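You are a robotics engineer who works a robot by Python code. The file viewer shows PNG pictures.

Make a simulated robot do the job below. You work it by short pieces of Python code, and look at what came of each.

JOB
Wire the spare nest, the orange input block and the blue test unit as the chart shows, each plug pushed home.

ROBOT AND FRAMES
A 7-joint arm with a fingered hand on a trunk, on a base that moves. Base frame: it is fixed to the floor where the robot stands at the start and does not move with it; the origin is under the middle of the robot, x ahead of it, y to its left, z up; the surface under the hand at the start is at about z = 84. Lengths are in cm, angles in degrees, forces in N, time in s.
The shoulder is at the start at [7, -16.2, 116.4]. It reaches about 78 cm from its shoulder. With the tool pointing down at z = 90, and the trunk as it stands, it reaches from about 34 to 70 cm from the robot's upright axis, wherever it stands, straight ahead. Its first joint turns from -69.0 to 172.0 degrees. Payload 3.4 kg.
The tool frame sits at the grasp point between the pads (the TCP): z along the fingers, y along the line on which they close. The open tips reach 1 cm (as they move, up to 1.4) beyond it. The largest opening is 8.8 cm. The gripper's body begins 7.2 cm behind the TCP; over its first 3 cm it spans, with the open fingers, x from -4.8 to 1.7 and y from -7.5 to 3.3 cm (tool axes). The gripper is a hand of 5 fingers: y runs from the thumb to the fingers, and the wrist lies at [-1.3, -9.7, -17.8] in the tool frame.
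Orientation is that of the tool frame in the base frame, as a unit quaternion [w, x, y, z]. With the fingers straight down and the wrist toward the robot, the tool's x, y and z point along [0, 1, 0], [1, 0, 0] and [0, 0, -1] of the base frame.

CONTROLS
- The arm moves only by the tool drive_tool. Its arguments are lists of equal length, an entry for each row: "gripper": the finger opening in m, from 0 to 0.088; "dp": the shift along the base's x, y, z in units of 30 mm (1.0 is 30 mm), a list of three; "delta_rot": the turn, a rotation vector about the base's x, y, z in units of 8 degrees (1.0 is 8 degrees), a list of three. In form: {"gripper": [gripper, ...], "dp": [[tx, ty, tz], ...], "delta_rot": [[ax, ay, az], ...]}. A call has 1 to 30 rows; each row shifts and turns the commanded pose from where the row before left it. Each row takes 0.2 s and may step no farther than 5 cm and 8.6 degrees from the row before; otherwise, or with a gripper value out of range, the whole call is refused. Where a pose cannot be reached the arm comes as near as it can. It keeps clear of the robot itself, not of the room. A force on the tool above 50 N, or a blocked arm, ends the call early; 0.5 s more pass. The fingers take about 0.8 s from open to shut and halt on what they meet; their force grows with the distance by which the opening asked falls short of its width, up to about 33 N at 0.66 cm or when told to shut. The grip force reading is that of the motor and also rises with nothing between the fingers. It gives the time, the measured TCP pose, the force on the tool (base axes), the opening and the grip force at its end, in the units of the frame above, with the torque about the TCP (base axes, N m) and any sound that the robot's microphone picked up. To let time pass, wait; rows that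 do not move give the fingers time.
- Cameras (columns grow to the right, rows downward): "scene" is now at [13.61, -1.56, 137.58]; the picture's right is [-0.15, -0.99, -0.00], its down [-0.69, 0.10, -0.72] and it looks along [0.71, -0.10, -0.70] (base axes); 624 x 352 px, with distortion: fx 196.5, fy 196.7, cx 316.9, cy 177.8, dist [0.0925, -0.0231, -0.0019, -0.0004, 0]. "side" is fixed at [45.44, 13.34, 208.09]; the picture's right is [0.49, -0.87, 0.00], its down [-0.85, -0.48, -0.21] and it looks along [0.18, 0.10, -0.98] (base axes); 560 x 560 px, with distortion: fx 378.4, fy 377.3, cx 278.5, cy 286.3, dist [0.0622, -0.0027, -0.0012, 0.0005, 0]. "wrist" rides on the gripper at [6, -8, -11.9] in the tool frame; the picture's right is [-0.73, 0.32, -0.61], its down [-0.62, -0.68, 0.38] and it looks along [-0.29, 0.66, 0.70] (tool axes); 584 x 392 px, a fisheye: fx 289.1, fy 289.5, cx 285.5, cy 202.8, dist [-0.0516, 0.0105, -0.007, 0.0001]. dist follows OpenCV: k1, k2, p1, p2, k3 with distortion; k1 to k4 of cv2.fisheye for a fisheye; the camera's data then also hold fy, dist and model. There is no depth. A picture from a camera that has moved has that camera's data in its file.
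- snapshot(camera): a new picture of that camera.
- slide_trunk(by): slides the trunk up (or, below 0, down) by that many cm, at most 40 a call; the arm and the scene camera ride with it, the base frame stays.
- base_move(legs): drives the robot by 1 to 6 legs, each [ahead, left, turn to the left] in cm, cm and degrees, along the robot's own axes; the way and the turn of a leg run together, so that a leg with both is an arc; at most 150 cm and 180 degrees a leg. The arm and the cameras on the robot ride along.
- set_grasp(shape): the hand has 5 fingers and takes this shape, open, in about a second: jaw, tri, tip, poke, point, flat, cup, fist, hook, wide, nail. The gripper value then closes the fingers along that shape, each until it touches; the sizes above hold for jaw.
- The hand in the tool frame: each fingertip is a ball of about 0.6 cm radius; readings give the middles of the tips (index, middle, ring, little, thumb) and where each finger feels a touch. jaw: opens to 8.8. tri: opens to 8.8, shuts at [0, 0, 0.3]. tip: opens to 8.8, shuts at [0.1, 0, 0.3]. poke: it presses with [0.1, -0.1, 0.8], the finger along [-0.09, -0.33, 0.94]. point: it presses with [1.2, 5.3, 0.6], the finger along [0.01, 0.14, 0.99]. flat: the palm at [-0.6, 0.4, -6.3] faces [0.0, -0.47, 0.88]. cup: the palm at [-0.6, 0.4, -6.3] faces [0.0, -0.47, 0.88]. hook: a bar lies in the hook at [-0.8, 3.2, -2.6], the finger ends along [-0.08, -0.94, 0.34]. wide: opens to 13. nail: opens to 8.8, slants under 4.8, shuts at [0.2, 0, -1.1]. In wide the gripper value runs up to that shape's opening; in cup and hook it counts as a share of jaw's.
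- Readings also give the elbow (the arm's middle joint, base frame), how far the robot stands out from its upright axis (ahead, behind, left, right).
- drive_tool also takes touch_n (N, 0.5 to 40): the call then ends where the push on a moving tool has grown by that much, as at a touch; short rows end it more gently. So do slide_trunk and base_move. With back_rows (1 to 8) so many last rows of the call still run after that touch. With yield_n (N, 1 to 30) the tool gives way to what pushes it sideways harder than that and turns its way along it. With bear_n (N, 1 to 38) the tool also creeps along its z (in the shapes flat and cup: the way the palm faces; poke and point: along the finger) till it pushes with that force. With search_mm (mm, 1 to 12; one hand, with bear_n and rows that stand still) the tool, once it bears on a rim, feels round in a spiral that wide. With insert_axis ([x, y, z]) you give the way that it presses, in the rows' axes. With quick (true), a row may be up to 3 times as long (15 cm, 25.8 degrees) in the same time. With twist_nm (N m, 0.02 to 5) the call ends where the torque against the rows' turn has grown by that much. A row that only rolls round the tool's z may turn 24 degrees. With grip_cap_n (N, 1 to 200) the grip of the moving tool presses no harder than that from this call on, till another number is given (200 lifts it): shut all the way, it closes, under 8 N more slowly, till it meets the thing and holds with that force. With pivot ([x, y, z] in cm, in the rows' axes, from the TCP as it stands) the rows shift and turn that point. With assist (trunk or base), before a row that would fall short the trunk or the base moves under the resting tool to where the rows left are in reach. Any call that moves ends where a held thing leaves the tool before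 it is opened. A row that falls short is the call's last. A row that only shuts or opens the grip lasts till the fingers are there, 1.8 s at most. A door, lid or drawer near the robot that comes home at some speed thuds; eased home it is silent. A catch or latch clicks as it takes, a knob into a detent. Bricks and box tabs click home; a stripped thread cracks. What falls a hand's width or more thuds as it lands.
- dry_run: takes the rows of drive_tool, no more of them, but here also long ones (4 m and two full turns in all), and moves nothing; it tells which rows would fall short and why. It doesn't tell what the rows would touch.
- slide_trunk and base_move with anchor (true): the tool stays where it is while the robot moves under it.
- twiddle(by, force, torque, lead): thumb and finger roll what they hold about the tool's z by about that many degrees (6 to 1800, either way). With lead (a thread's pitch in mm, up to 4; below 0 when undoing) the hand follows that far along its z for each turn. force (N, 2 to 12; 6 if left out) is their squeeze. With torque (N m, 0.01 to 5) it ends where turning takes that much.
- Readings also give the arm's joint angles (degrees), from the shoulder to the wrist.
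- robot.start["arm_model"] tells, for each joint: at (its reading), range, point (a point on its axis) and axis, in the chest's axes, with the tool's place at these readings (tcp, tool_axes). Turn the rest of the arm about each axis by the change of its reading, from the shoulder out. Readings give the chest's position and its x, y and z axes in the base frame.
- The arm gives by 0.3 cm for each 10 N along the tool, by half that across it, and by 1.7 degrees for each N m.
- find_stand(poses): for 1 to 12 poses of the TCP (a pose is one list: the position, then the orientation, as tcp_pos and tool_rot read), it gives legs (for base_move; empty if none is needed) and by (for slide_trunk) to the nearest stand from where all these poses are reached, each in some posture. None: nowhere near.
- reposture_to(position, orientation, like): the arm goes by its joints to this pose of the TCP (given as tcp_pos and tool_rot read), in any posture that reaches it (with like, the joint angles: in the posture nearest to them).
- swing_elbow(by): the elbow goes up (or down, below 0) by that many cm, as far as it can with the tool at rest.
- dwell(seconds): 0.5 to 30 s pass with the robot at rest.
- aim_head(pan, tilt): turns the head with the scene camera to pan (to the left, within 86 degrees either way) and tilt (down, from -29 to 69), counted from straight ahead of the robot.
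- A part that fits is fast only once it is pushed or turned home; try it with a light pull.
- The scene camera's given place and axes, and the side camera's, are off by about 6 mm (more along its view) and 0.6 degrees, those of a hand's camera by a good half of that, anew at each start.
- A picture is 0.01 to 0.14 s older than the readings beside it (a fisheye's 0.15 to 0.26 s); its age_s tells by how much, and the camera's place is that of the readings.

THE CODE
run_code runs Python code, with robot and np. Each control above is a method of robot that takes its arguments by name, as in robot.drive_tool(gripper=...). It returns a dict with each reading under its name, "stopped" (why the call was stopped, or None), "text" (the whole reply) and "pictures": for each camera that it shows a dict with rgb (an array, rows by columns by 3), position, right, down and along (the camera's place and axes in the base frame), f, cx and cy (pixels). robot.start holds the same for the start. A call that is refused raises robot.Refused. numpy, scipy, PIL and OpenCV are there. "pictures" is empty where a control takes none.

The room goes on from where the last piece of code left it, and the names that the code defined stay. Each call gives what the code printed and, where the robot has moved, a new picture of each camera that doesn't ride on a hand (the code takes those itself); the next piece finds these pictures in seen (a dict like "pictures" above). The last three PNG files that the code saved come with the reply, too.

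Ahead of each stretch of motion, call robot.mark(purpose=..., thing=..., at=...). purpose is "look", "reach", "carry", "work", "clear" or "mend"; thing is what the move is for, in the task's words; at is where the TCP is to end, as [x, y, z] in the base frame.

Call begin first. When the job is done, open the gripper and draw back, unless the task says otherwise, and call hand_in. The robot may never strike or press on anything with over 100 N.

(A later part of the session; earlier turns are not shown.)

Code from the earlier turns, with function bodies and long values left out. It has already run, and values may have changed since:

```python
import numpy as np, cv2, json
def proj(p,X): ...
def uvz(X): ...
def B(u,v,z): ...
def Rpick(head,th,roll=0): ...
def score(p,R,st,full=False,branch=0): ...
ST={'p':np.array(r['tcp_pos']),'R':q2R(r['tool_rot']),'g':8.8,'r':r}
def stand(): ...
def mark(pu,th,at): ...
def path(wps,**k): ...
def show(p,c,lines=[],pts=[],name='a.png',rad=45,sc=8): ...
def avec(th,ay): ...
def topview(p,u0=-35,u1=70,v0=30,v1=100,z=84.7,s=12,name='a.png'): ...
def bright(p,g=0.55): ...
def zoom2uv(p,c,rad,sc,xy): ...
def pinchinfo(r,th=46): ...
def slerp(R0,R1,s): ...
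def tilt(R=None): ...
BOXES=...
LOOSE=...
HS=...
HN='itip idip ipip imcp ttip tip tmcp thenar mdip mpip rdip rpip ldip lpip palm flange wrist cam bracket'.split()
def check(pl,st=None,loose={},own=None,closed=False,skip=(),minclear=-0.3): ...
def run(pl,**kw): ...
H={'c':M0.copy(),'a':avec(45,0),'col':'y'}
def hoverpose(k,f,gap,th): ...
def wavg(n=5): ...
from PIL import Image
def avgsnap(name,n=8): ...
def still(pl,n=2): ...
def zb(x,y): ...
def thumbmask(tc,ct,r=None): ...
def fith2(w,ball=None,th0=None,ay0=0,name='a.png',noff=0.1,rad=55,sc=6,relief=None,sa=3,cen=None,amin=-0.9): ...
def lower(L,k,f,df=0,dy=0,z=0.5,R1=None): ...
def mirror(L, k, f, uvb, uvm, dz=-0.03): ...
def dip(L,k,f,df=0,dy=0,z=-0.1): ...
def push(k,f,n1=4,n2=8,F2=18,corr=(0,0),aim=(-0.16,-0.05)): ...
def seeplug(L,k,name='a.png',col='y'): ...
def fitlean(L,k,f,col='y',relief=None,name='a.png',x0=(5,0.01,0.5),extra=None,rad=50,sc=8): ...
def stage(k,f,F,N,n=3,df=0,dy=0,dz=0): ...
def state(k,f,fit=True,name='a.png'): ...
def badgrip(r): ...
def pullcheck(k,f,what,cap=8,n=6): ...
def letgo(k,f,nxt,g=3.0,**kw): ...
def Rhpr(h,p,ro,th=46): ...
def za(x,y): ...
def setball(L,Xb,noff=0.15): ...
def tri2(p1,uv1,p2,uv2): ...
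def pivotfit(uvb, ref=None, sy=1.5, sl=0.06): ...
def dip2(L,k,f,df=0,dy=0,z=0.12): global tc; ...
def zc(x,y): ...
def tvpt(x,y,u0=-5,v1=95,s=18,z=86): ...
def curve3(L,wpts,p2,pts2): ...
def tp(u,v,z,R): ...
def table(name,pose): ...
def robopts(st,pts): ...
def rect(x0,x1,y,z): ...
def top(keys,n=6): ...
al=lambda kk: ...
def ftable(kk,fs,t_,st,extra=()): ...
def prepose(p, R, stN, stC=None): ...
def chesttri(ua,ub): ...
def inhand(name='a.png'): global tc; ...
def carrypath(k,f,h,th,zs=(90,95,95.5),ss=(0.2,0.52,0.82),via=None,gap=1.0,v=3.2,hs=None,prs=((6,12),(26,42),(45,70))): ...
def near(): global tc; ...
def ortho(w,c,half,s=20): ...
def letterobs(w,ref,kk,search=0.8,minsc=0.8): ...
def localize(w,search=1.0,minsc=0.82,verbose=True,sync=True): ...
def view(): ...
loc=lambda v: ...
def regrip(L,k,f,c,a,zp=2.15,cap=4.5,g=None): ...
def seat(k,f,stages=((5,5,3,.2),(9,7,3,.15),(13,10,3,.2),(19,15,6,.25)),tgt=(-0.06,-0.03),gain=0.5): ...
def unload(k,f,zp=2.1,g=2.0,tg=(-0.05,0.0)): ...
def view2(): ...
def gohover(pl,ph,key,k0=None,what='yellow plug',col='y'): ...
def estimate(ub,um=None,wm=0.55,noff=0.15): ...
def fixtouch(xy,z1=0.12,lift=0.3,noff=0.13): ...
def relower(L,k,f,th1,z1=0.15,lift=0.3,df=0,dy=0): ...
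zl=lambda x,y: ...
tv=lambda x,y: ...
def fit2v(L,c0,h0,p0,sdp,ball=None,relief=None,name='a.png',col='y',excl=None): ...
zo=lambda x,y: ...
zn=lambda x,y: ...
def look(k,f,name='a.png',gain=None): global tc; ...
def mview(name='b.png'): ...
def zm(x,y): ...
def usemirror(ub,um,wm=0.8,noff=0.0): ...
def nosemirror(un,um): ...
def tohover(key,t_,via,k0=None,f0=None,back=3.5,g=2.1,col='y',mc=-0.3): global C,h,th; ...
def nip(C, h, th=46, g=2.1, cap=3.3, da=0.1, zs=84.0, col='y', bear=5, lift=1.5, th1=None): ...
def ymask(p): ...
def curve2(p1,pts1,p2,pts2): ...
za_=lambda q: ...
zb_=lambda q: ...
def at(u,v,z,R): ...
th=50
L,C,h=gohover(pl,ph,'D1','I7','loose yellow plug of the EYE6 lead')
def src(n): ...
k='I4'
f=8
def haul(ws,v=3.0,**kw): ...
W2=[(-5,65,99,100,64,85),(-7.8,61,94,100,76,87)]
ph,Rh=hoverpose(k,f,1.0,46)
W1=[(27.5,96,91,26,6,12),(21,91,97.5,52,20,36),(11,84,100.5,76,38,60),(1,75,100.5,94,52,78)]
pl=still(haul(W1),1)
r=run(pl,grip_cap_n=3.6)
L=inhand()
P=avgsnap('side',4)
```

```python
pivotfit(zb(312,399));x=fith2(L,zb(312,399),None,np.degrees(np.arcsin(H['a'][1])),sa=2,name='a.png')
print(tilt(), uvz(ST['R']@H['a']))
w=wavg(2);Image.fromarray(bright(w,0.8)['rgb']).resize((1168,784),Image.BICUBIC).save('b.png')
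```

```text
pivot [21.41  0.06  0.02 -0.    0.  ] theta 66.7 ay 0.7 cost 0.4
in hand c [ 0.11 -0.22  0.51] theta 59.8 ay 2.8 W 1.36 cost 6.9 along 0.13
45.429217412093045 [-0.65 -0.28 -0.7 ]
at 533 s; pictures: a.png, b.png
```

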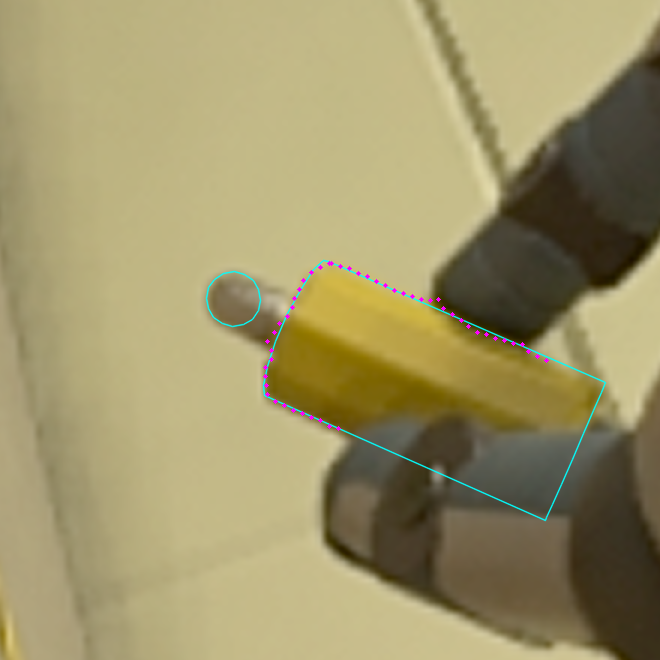

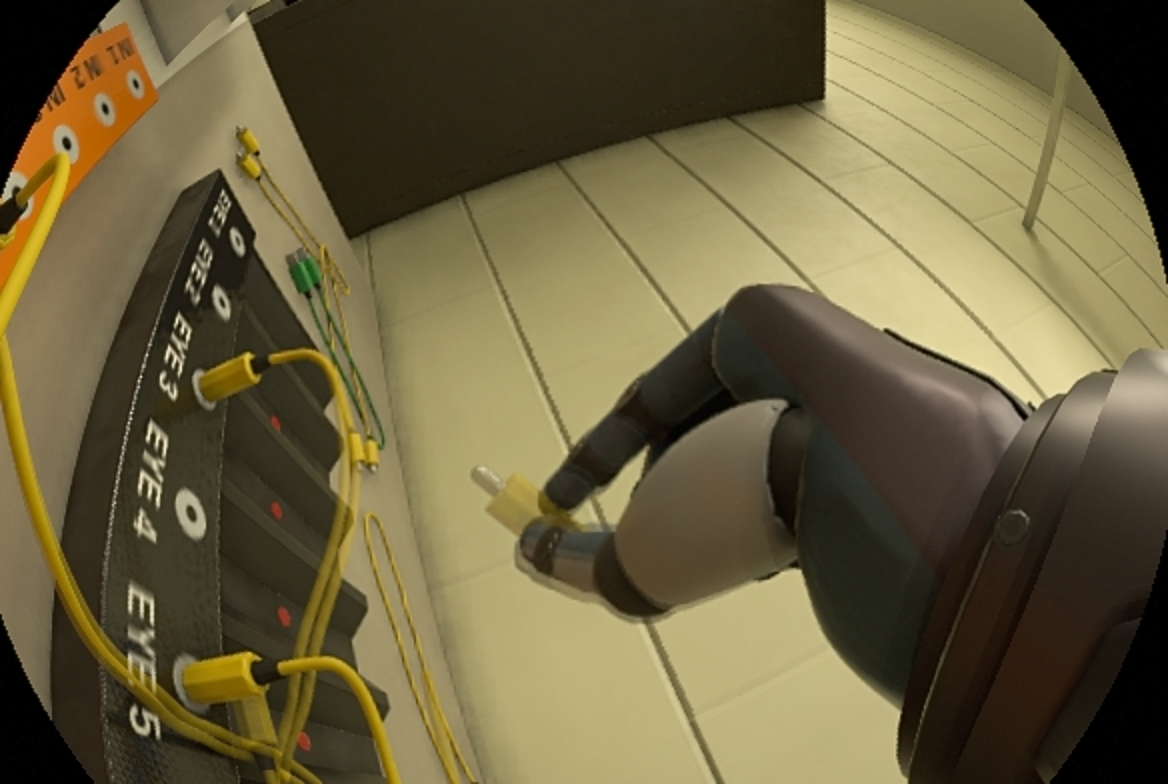

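```python
f=14
H['a']=avec(55,1);H['c']=np.array([0.09,-0.23,0.51])
ph,Rh=hoverpose(k,f,1.3,52)
W2=[(-5,66,99,102,64,85),(-8.6,61,94.5,106,77,87)]
pl=still(path([at(u,v_,z,Rhpr(h_,p_,r_,t_)) for (u,v_,z,h_,p_,r_),t_ in zip(W2,(47,50))]+[(ph,Rh,0)],blend=2,v=2.6))
print([round(float(score(p,R,stand()))) for p,R,_ in pl]);check(pl,closed=True)
r=run(pl,grip_cap_n=3.8);L=look(k,f)
```

```text
[24, 24, 24, 24, 24, 24, 23, 22, 21, 21, 21, 21, 21]
n 13 min score 21.1 clear (1.8, 'tip/11') at row 10
t 535.6 uvz [  1.21  74.91 100.67] err [15.41 -5.71  9.75] [ 29.78  26.65 -18.98] F [0.2, -1.2, -0.1] open 0.0 3.6 q [ 68.  52. -80. 115.  -4. -44.  54.] stop stopped in row 2: the held thing left the tool; the commanded pose is now the measured one
   | joints allow a turn about the tool's z of: [90.0, -60.0]
   | stopped in row 2: the held thing left the tool; the commanded pose is now the measured one
rings ['E1', 'E2', 'E4'] letters 0 shift uvz [-0.22 -0.09 -0.1 ] rot [-0.09  0.    0.01] rms px 0.09
at 536 s; pictures: scene, side, a.png
```

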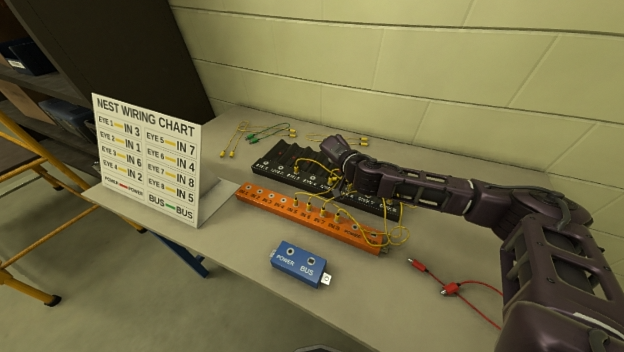

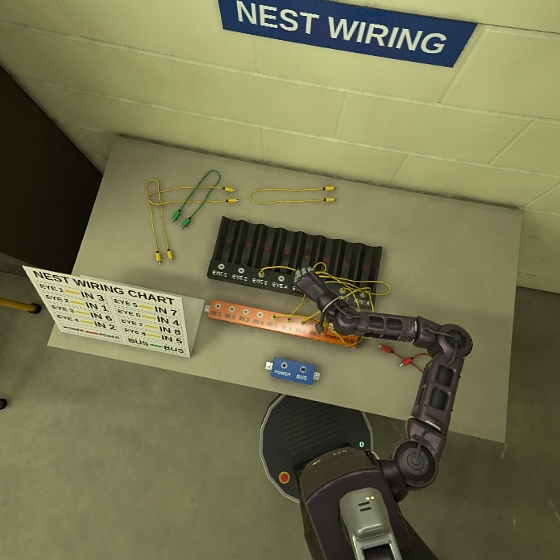

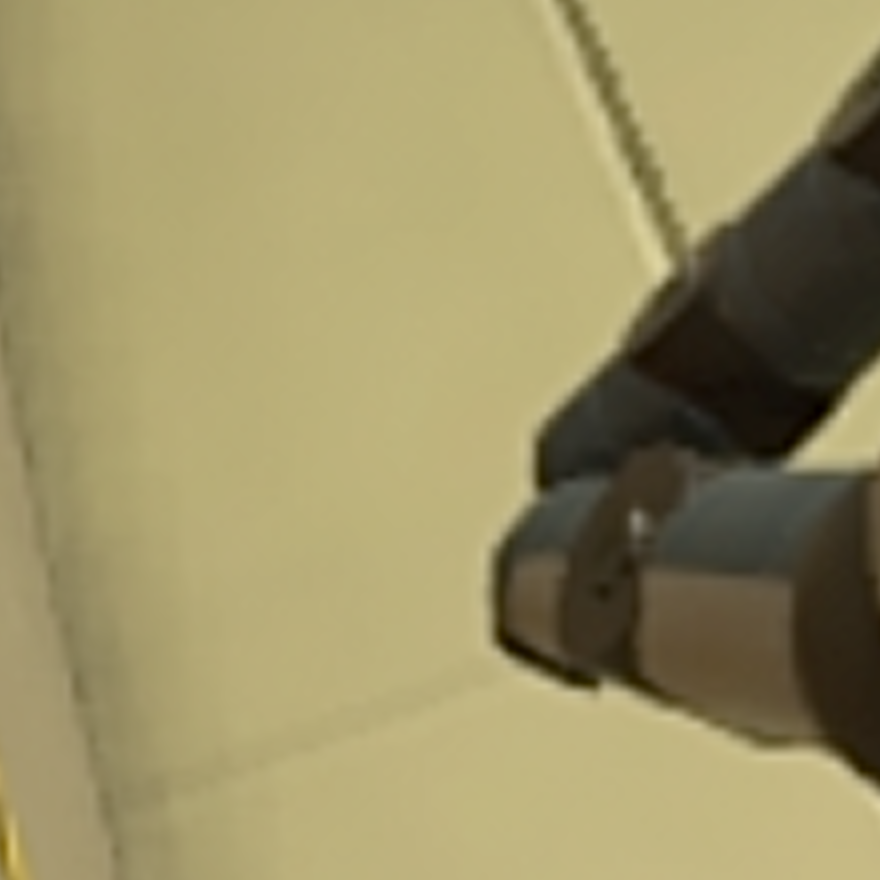

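```python
w=localize(wavg(4));Image.fromarray(bright(w,0.8)['rgb']).resize((1168,784),Image.BICUBIC).save('a.png')
P=avgsnap('side',6);topview(P,u0=-15,u1=35,v0=55,v1=97,z=88,s=20,name='b.png')
Q=avgsnap('scene',6);show(Q,B(8,77,88),name='c.png',rad=60,sc=8);
```

```text
rings ['E1', 'E2', 'E4'] letters 0 shift uvz [-0.22 -0.09 -0.1 ] rot [-0.09  0.    0.01] rms px 0.09
at 536 s; pictures: a.png, b.png, c.png
```

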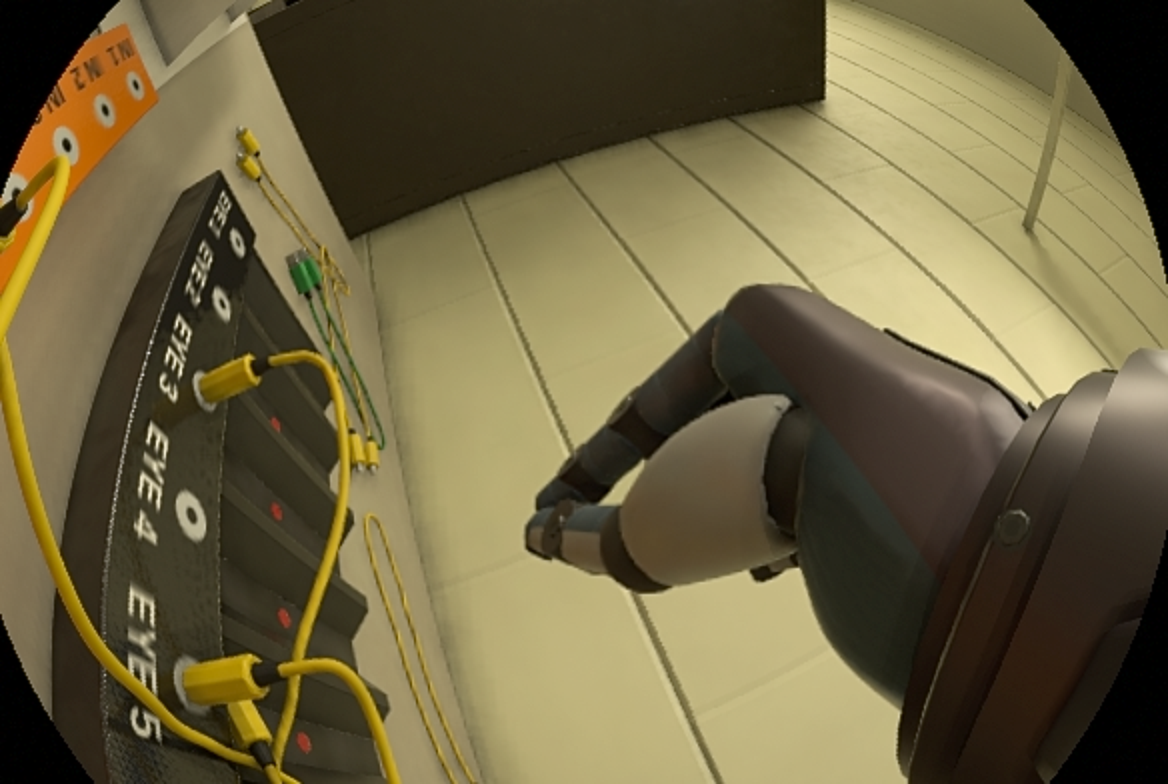

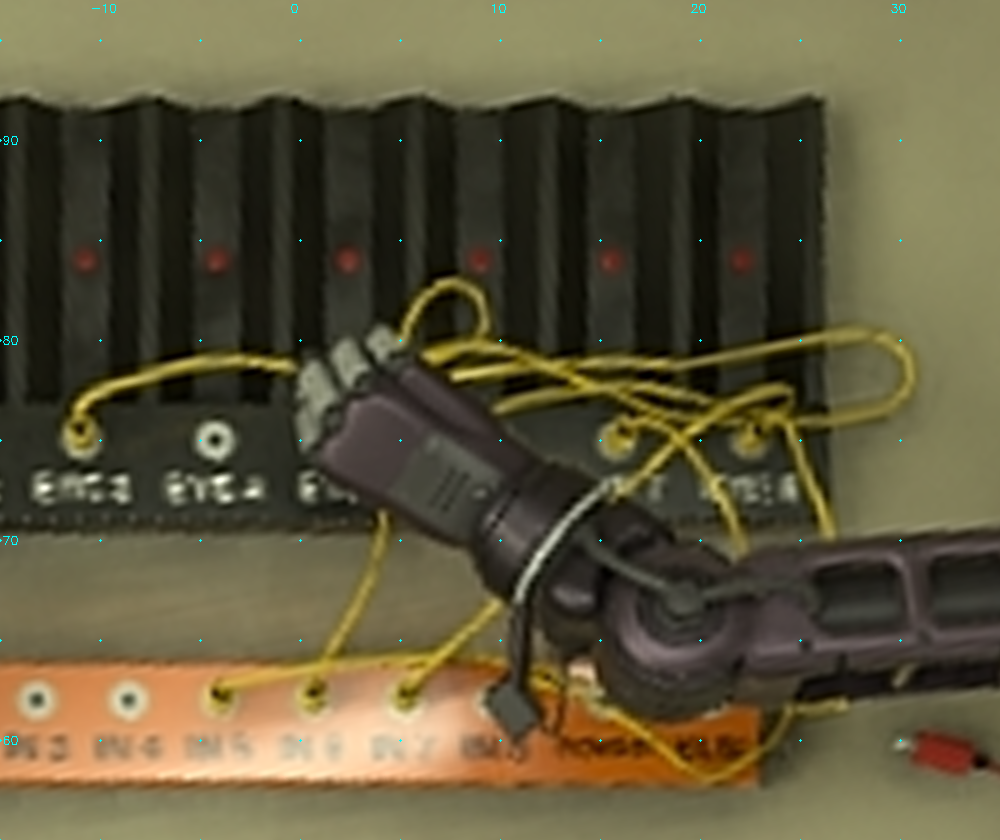

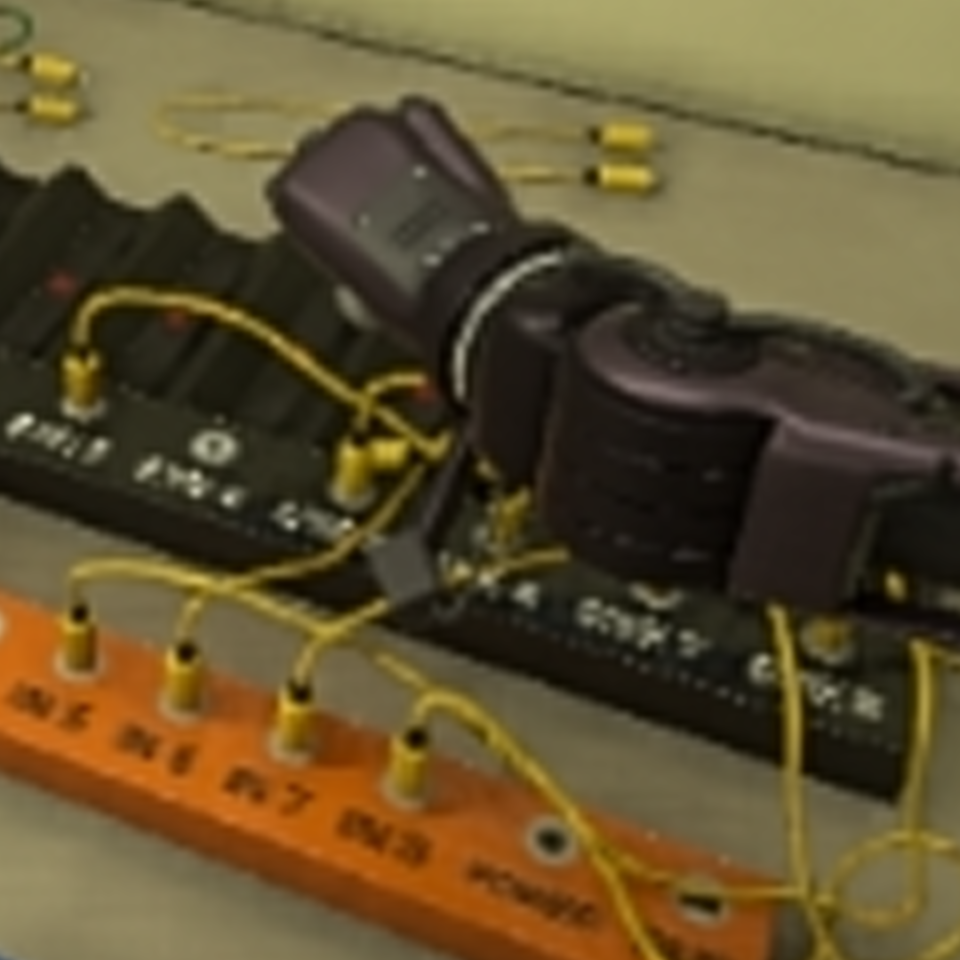

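```python
show(bright(w,0.7),B(4,77,88.5),name='a.png',rad=50,sc=10)
X=tri2 if 'tri2' in globals() else None
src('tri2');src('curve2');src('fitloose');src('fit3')
print(uvz(w['position']))
```

```text
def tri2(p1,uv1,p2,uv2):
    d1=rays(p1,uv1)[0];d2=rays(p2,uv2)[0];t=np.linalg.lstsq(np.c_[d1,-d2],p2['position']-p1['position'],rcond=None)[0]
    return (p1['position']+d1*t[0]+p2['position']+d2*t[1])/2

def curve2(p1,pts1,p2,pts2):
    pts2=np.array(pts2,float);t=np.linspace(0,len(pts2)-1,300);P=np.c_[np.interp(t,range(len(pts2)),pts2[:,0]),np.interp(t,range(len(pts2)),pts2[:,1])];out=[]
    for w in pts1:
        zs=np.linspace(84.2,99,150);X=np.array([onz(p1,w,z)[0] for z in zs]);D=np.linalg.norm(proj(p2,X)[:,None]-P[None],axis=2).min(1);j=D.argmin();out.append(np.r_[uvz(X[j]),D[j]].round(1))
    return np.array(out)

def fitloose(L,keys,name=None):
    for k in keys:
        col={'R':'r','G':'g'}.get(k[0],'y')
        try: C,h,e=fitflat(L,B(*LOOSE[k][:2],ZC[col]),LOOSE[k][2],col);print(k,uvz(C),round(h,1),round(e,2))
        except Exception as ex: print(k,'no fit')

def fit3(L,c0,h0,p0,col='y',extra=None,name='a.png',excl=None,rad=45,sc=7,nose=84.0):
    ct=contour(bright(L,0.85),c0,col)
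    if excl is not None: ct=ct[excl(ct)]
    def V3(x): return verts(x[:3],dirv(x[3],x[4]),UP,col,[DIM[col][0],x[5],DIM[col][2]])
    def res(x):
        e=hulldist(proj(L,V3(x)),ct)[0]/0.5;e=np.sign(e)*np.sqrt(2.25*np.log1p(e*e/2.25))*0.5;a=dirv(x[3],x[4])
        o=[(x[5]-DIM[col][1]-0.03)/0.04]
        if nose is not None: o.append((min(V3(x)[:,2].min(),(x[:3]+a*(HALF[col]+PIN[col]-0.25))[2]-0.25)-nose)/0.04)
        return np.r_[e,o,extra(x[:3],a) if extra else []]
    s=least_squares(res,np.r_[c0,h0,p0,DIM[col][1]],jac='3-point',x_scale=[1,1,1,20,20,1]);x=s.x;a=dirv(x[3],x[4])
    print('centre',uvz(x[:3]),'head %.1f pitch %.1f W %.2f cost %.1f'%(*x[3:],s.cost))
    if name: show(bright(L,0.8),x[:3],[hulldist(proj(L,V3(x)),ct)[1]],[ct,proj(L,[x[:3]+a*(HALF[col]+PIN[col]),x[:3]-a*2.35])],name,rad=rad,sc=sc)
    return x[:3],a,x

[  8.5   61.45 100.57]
at 536 s; pictures: a.png
```

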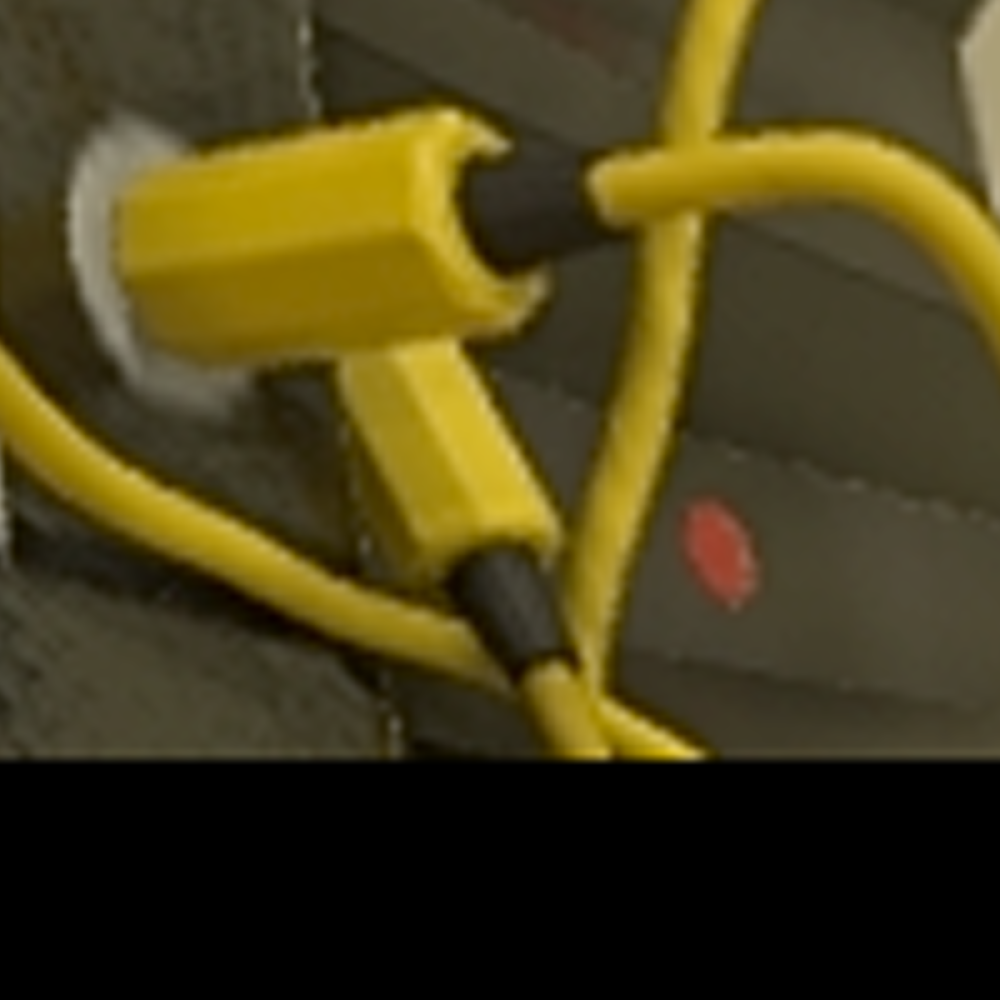

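```python
w0=w;th=70
R1=Rpick(92,70)
pl=still(path([(tp(8,78,103,slerp(ST['R'],R1,0.5)),slerp(ST['R'],R1,0.5),2.4),(tp(17,81,101,R1),R1,2.4)],blend=2,v=3))
print([round(float(score(p,R,stand()))) for p,R,_ in pl]);check(pl)
mark('mend','dropped yellow plug of the EYE 6 lead',pl[-1][0]);r=run(pl)
w=localize(wavg(4));Image.fromarray(bright(w,0.8)['rgb']).resize((1168,784),Image.BICUBIC).save('a.png')
P=avgsnap('side',6);topview(P,u0=-15,u1=35,v0=55,v1=97,z=88,s=20,name='b.png')
Q=avgsnap('scene',6);show(Q,B(12,77,88),name='c.png',rad=60,sc=8);
```

```text
[24, 24, 24, 24, 23, 23, 23, 23, 23, 23, 23, 23, 23, 23, 23, 23]
n 16 min score 23.0 clear (7.8, 'ttip/14') at row 0
t 538.9 uvz [ 17.42  80.75 101.37] err [-0.17 -0.31  0.14] [-0.09  0.01 -0.04] F [0.1, 0.4, 0.4] open 2.44 0.0 q [ 75.  65. -66. 104.  57. -72.  77.] stop None
   | mean force: [0.28, -0.03, 0.29]
   | joints allow a turn about the tool's z of: [80.0, -110.0]
rings ['E4'] letters 0 shift uvz [-0.07  0.21  0.06] rot [ 0.07 -0.02 -0.09] rms px 0.07
at 539 s; pictures: scene, side, a.png, b.png, c.png
```

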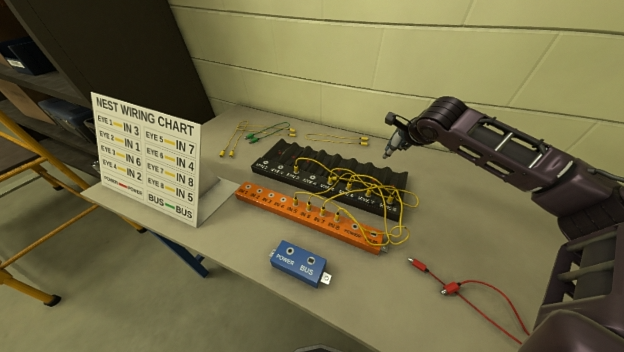

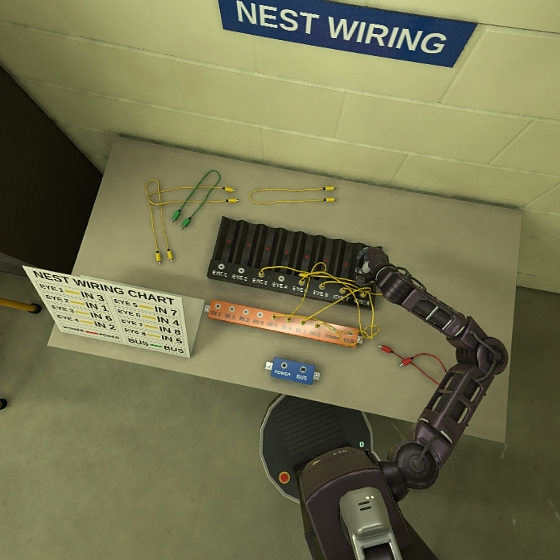

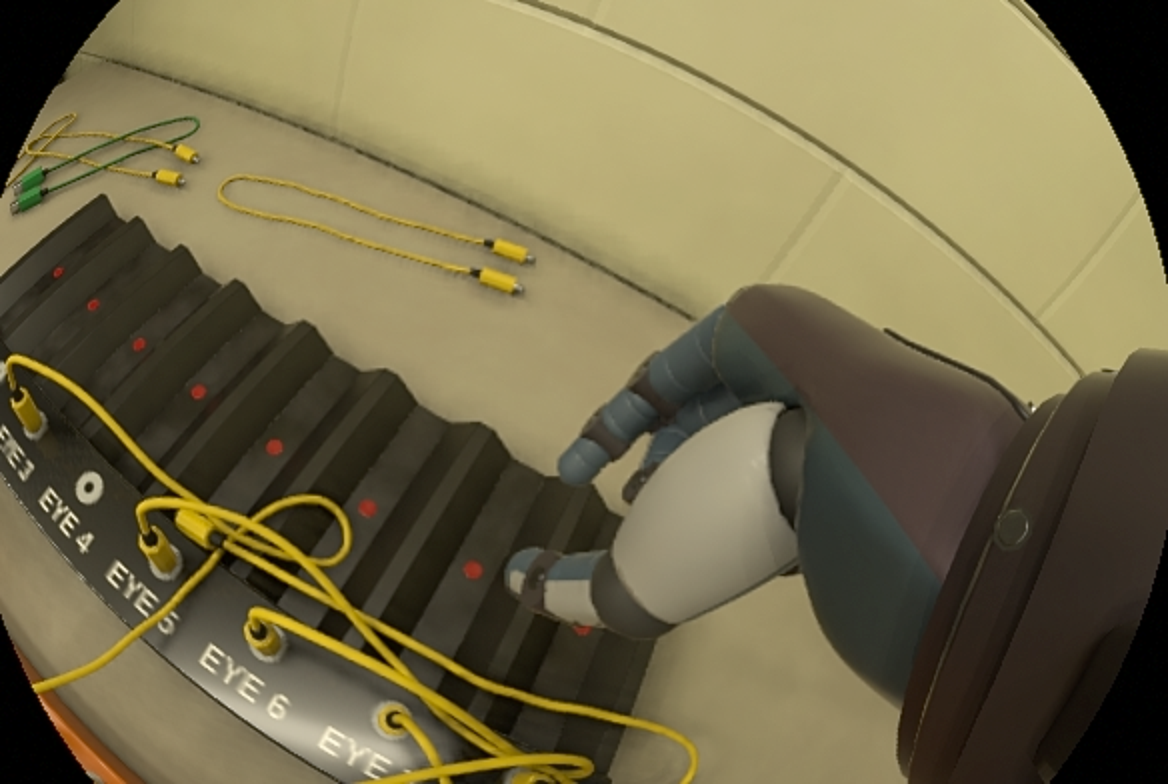

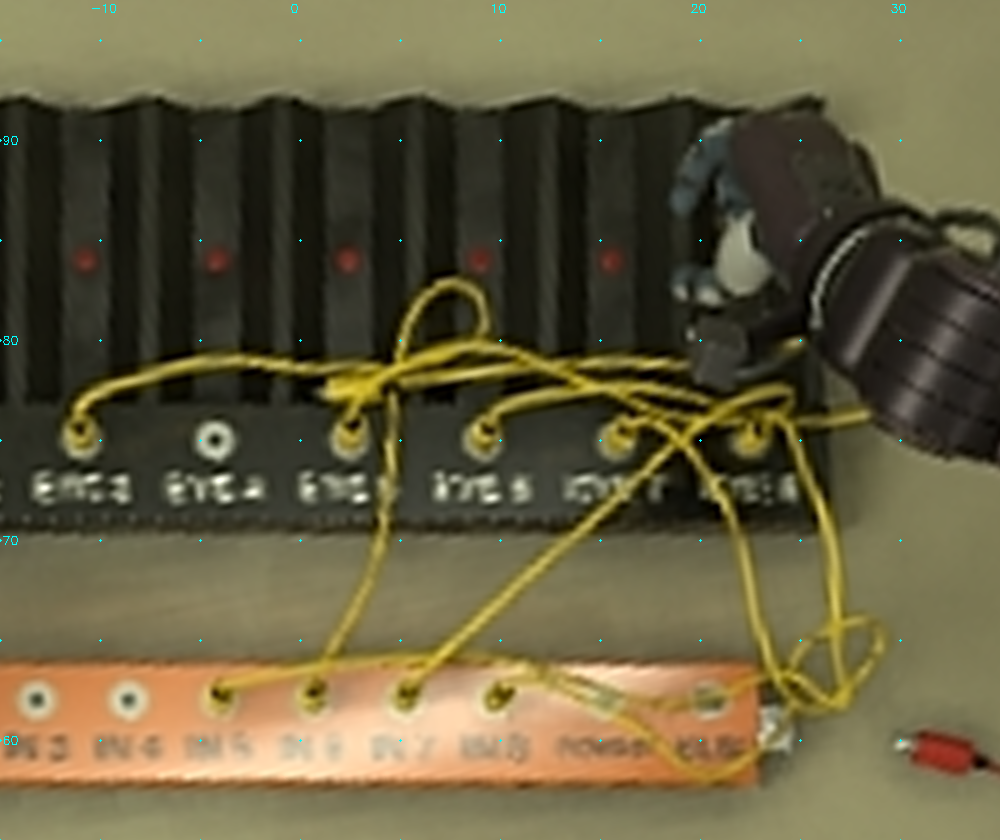

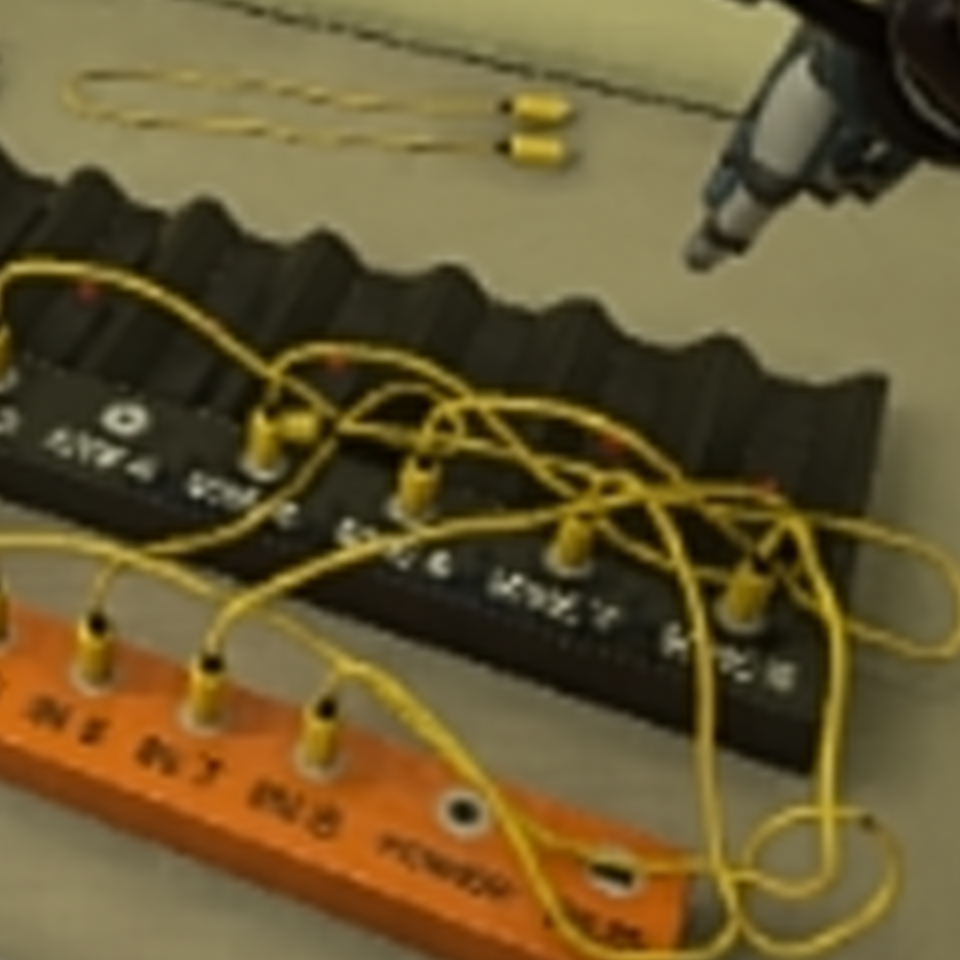

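```python
w=localize(wavg(8))
im=Image.fromarray(bright(w,0.9)['rgb']).crop((55,230,255,392)).resize((1200,972),Image.BICUBIC);im.save('a.png')
im=Image.fromarray(bright(w,0.9)['rgb']).crop((180,290,380,392)).resize((1200,612),Image.BICUBIC);im.save('b.png')
def tv(x,y,u0=-15,v1=97,s=20,z=88,p=None): return proj(p or P,B(u0+x/s,v1-y/s,z))[0]
Dside=[tv(*q) for q in [(340,390),(400,382),(450,376),(520,370),(600,361),(680,366),(760,352),(800,345),(860,333),(900,345),(912,380),(890,410),(830,420),(790,420)]]
Dw=np.array([(200,527),(230,547),(280,572),(330,598),(400,638),(450,668),(500,692),(560,707),(620,718),(670,735),(692,760)])/2-0.25
print(curve2(w,Dw,P,Dside))
Fside=[tv(*q) for q in [(350,430),(360,395),(400,367),(450,350),(490,348),(540,365),(600,385),(650,405),(700,422),(740,425)]]
Fw=np.array([(143,515),(160,503),(200,506),(250,523),(290,550),(330,590),(370,635),(410,685),(450,720),(490,748)])/2-0.25
print(curve2(w,Fw,P,Fside))
```

```text
rings ['E4'] letters 0 shift uvz [-0.07  0.21  0.06] rot [ 0.07 -0.02 -0.09] rms px 0.07
[[ 2.  78.2 85.2  0. ]
 [ 7.5 76.9 93.3  0. ]
 [ 7.  79.1 84.3  0.1]
 [10.2 79.4 84.6  0.3]
 [14.8 77.8 92.3  0. ]
 [17.  77.7 92.   0. ]
 [19.1 77.7 92.5  0.1]
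 [22.  78.6 90.5  0. ]
 [26.  80.1 87.2  0. ]
 [24.7 77.8 96.1  0. ]
 [30.2 79.1 88.   0.1]]
[[ 2.8 75.7 92.1  0. ]
 [ 3.6 76.5 93.   0.1]
 [ 5.4 77.4 93.3  0. ]
 [ 8.8 77.4 96.3  0.2]
 [ 9.2 78.6 91.9  0.1]
 [11.  78.6 89.8  0. ]
 [13.5 77.8 89.4  0. ]
 [16.  76.5 90.7  0. ]
 [18.2 76.2 89.2  0. ]
 [20.5 76.  87.5  0. ]]
at 539 s; pictures: a.png, b.png
```

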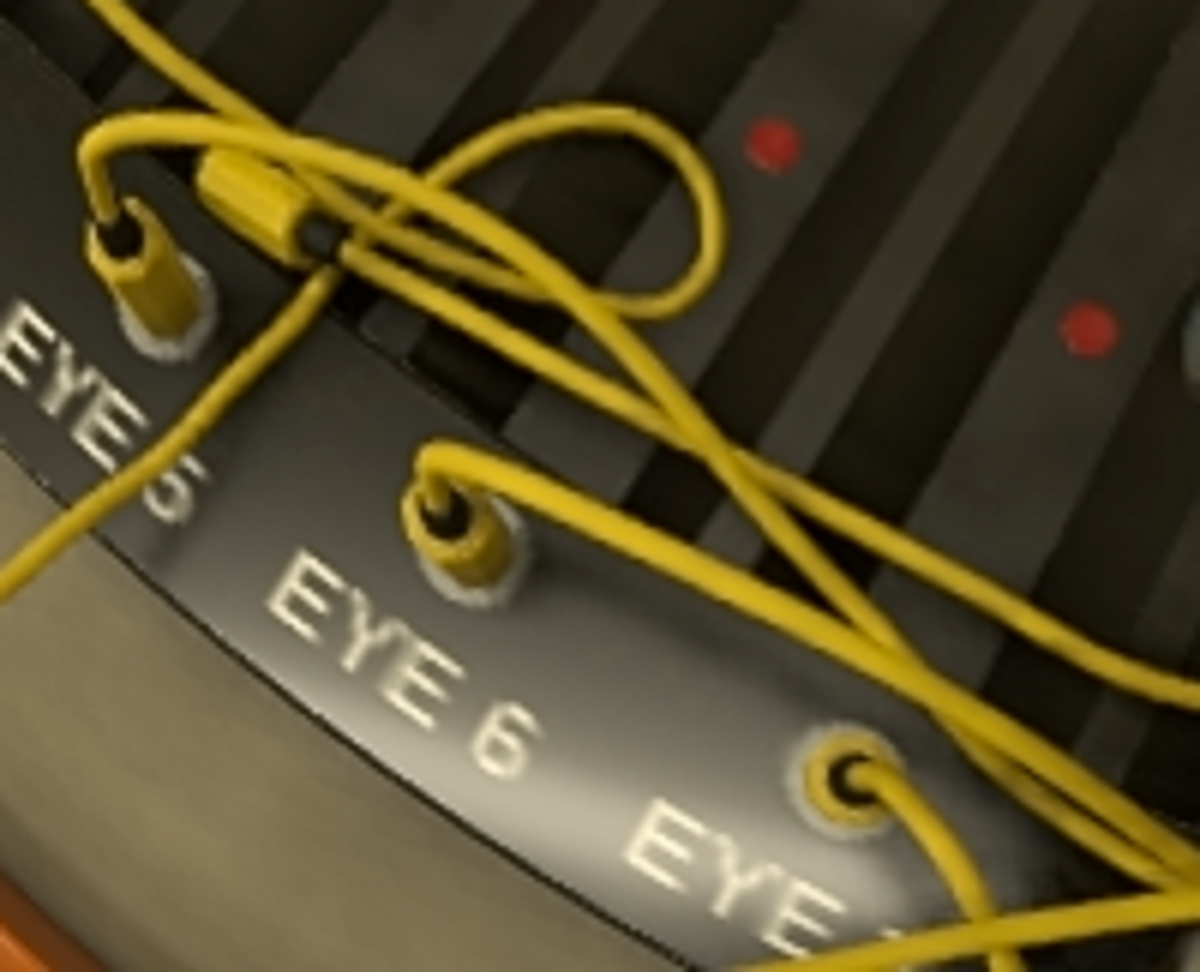

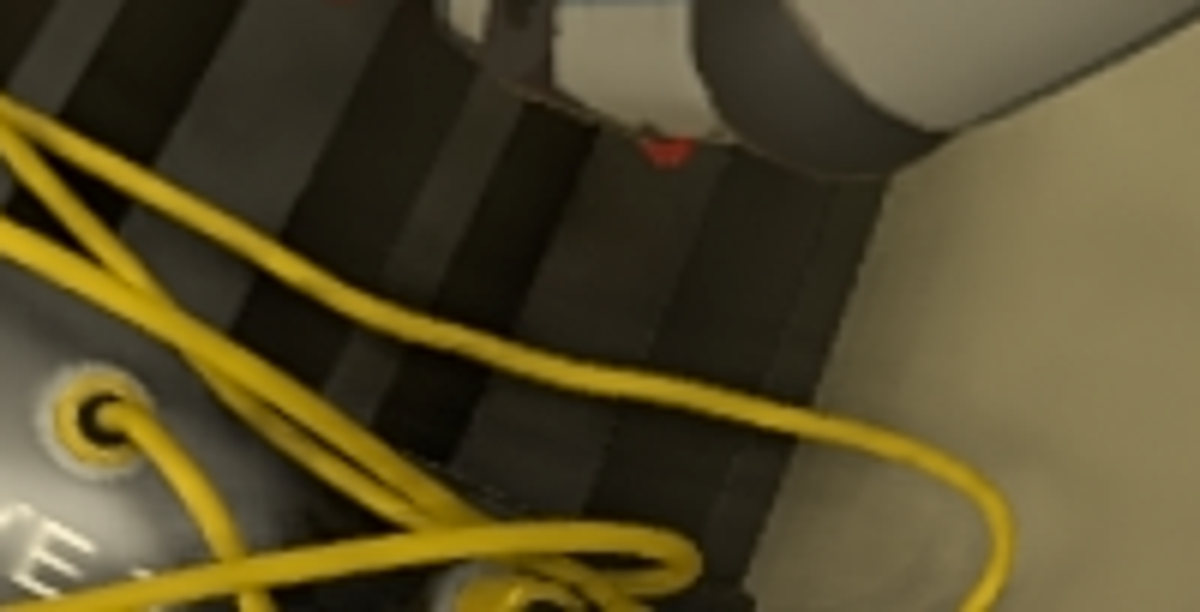

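```python
def zq(pts): return [zoom2uv(Q,B(12,77,88),60,8,q) for q in pts]
Dsc=zq([(270,425),(300,425),(350,428),(420,440),(500,447),(560,468),(640,485),(720,505),(800,520),(880,528),(945,570),(958,620)])
print(curve2(w,Dw,Q,Dsc))
Fsc=zq([(268,410),(285,360),(350,348),(430,368),(490,420),(550,480),(620,540),(690,575),(760,575)])
print(curve2(w,Fw,Q,Fsc))
Asc=zq([(0,275),(60,265),(150,290),(230,340),(300,390),(360,430),(420,445),(460,430)])
Aw=np.array([(20,360),(60,380),(100,420),(140,465),(180,495),(230,530),(280,555),(320,563)])/2-0.25
print(curve2(w,Aw,Q,Asc))
print(uvz(tri2(w,np.array([55+250/6,230+205/6]),w0,zoom2uv(w0,B(4,77,88.5),50,10,(440,440)))),uvz(tri2(w,np.array([55+345/6,230+252/6]),w0,zoom2uv(w0,B(4,77,88.5),50,10,(545,675)))))
print(BOXES);print(HN);print(HS)
```

```text
[[ 3.  77.8 87.3  0.1]
 [ 5.4 77.8 88.1  0. ]
 [ 8.2 78.3 88.2  0.1]
 [11.  78.5 88.8  0.2]
 [14.6 78.6 88.8  0.1]
 [17.2 78.3 89.3  0.1]
 [19.6 78.4 89.4  0.1]
 [22.4 79.  89.1  0.2]
 [25.2 79.6 89.2  0.1]
 [28.2 79.8 88.7  0.1]
 [29.5 78.8 89.4  1.1]]
[[ 3.6 75.5 93.5  0. ]
 [ 2.4 76.8 91.   0. ]
 [ 5.2 77.5 92.9  0.1]
 [ 7.1 78.5 92.1  0.1]
 [ 9.1 78.6 91.6  0. ]
 [11.2 78.4 90.5  0. ]
 [13.4 77.9 89.2  0.1]
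 [16.  76.9 88.5  0.1]
 [18.3 76.4 87.7  0.1]
 [20.5 76.  87.6  0. ]]
[[-9.8 76.4 92.9  0. ]
 [-5.8 77.3 93.1  0.1]
 [-2.5 77.5 92.3  0.1]
 [ 0.3 77.5 91.2  0.1]
 [ 2.3 78.  89.7  0.1]
 [ 4.7 78.6 87.9  0.1]
 [ 7.3 79.3 86.8  0. ]
 [ 9.4 80.  87.3  0. ]]
[ 3.16 77.45 87.71] [ 5.02 77.83 87.94]
[((-25.2, 58.2, 80), (23.2, 64.3, 86.97)), ((-1, 44.2, 80), (11.2, 50.1, 87.38)), ((-28, 71.0, 80), (26.2, 77.2, 87.16)), ((-28, 77, 80), (26.2, 93, 86.3)), ((-80, 116, 0), (200, 140, 200)), ((-72.5, 39.7, 70), (70.8, 116, 84.0)), ((-72, 45, 80), (-28, 63, 86)), ((-72, 56, 80), (-28, 61, 110))]
['itip', 'idip', 'ipip', 'imcp', 'ttip', 'tip', 'tmcp', 'thenar', 'mdip', 'mpip', 'rdip', 'rpip', 'ldip', 'lpip', 'palm', 'flange', 'wrist', 'cam', 'bracket']
[[  0.05   2.15   0.3    0.7 ]
 [  0.2    2.9   -1.3    0.8 ]
 [  0.5    3.3   -3.2    0.9 ]
 [  0.9    2.3   -6.     1.1 ]
 [  0.    -2.15   0.25   0.7 ]
 [  0.2   -2.9   -1.6    0.8 ]
 [  0.3   -3.2   -4.     1.1 ]
 [  0.2   -3.2   -7.     1.7 ]
 [ -0.9    0.5   -2.9    0.8 ]
 [ -0.8    2.2   -3.2    0.8 ]
 [ -2.2    0.3   -3.5    0.8 ]
 [ -2.3    2.    -3.6    0.8 ]
 [ -3.3    0.2   -4.3    0.7 ]
 [ -3.7    1.6   -4.3    0.7 ]
 [ -1.3   -1.    -8.5    3.3 ]
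 [ -1.3   -5.5  -12.3    4.  ]
 [ -1.3   -9.7  -17.8    4.5 ]
 [  6.35  -8.8  -12.7    2.1 ]
 [  3.8   -7.5  -13.     1.  ]]
at 539 s; pictures: none, as the robot has not moved
```

```python
R1=Rpick(95,78);th=78
pl=still(path([(tp(26.5,81.3,95,R1),R1,2.4),(tp(28.0,80.0,90.5,R1),R1,2.4),(tp(28.0,79.9,87.0,R1),R1,2.4)],blend=1.5,v=2.6),1)
print([round(float(score(p,R,stand()))) for p,R,_ in pl]);check(pl)
for hh in (90,110,130,150): print(hh,[round(float(score(tp(17,85,86,Rpick(hh,t_)),Rpick(hh,t_),stand()))) for t_ in (46,60,75)])
mark('mend','cord of the EYE 6 lead',pl[-1][0]);r=run(pl+[(pl[-1][0],R1,0)]*2,grip_cap_n=4)
w=localize(wavg(2));Image.fromarray(bright(w,0.8)['rgb']).resize((1168,784),Image.BICUBIC).save('a.png')
```

```text
[23, 23, 23, 23, 23, 23, 24, 24, 24, 24]
n 10 min score 23.1 clear (1.1, 'itip/3') at row 8
90 [24, 24, 24]
110 [24, 24, 24]
130 [-4, 22, 24]
150 [-42, -39, 16]
t 543.7 uvz [28.25 79.7  87.09] err [-0.16 -0.17 -0.16] [-0.02  0.06 -0.1 ] F [0.3, 0.6, -0.3] open 0.01 4.0 q [ 56.  78. -73. 105.  47. -48.  75.] stop None
   | mean force: [0.15, -0.02, 0.05]
   | joints allow a turn about the tool's z of: [40.0, -20.0]
no rings
at 544 s; pictures: scene, side, a.png
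```

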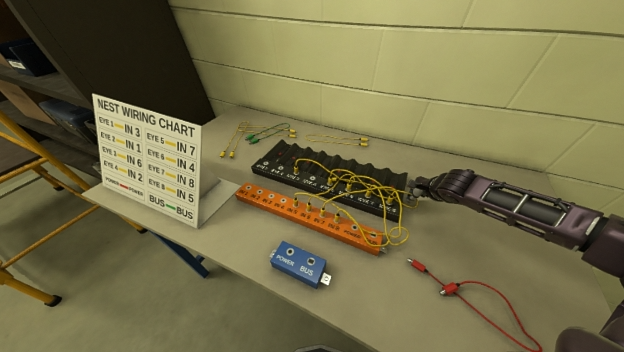

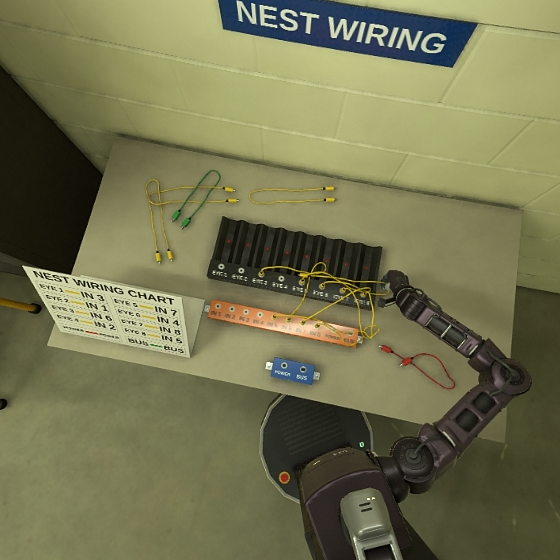

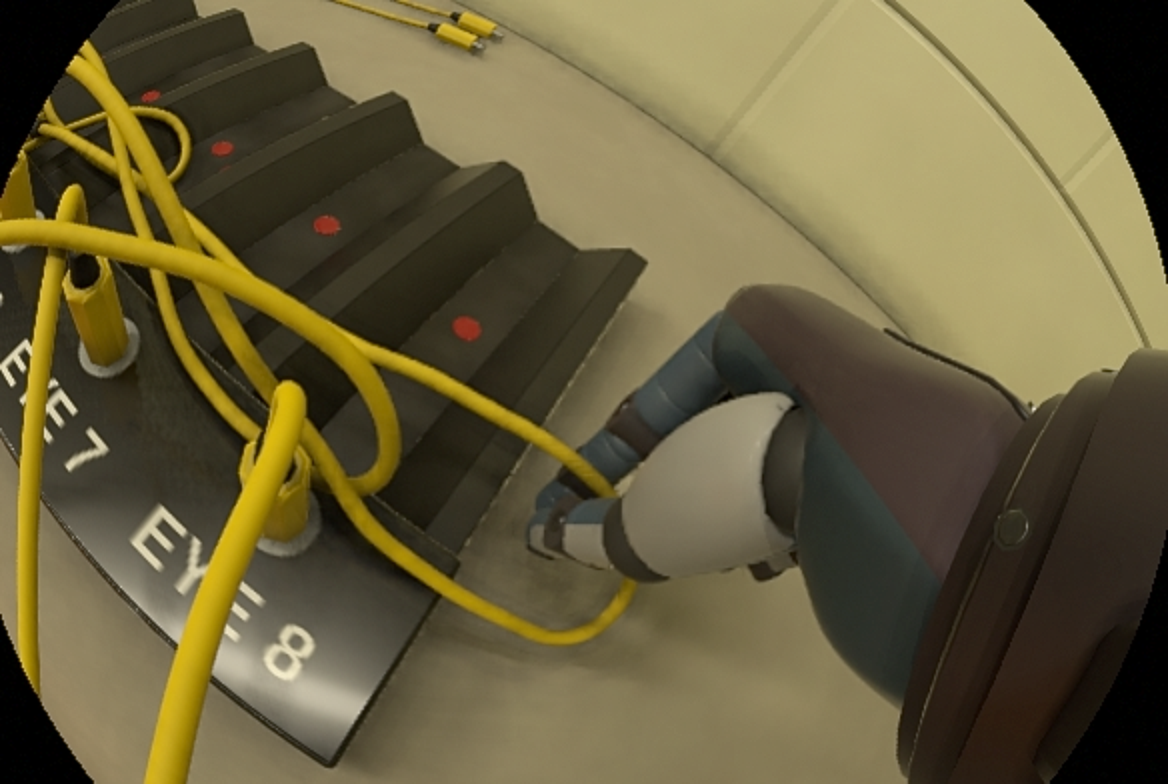

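```python
R2=Rpick(100,74)
pl=still(path([(tp(32,84,88,R1),R1,0),(tp(35,92,89,R2),R2,0)],blend=2,v=2.5),1);check(pl,closed=True)
mark('mend','cord of the EYE 6 lead',pl[-1][0]);r=run(pl,touch_n=4.5)
w=localize(wavg(2));Image.fromarray(bright(w,0.8)['rgb']).resize((1168,784),Image.BICUBIC).save('a.png')
P=avgsnap('side',4);topview(P,u0=-10,u1=45,v0=60,v1=105,z=88,s=18,name='b.png')
```

```text
n 8 min score 23.8 clear (2.0, 'itip/3') at row 0
t 549.1 uvz [33.86 88.63 88.8 ] err [-3.63  0.23 -0.44] [-1.36 -1.   -1.91] F [-2.0, 2.3, 0.3] open 0.01 4.4 q [ 62.  74. -73.  75.  78. -39.  35.] stop stopped in row 6: the force on the tool changed by as much as was asked; the commanded pose now lies on the row's line, as far along as the tool got
   | joints allow a turn about the tool's z of: [90.0, -60.0]
   | stopped in row 6: the force on the tool changed by as much as was asked; the commanded pose now lies on the row's line, as far along as the tool got
no rings
at 549 s; pictures: scene, side, a.png, b.png
```

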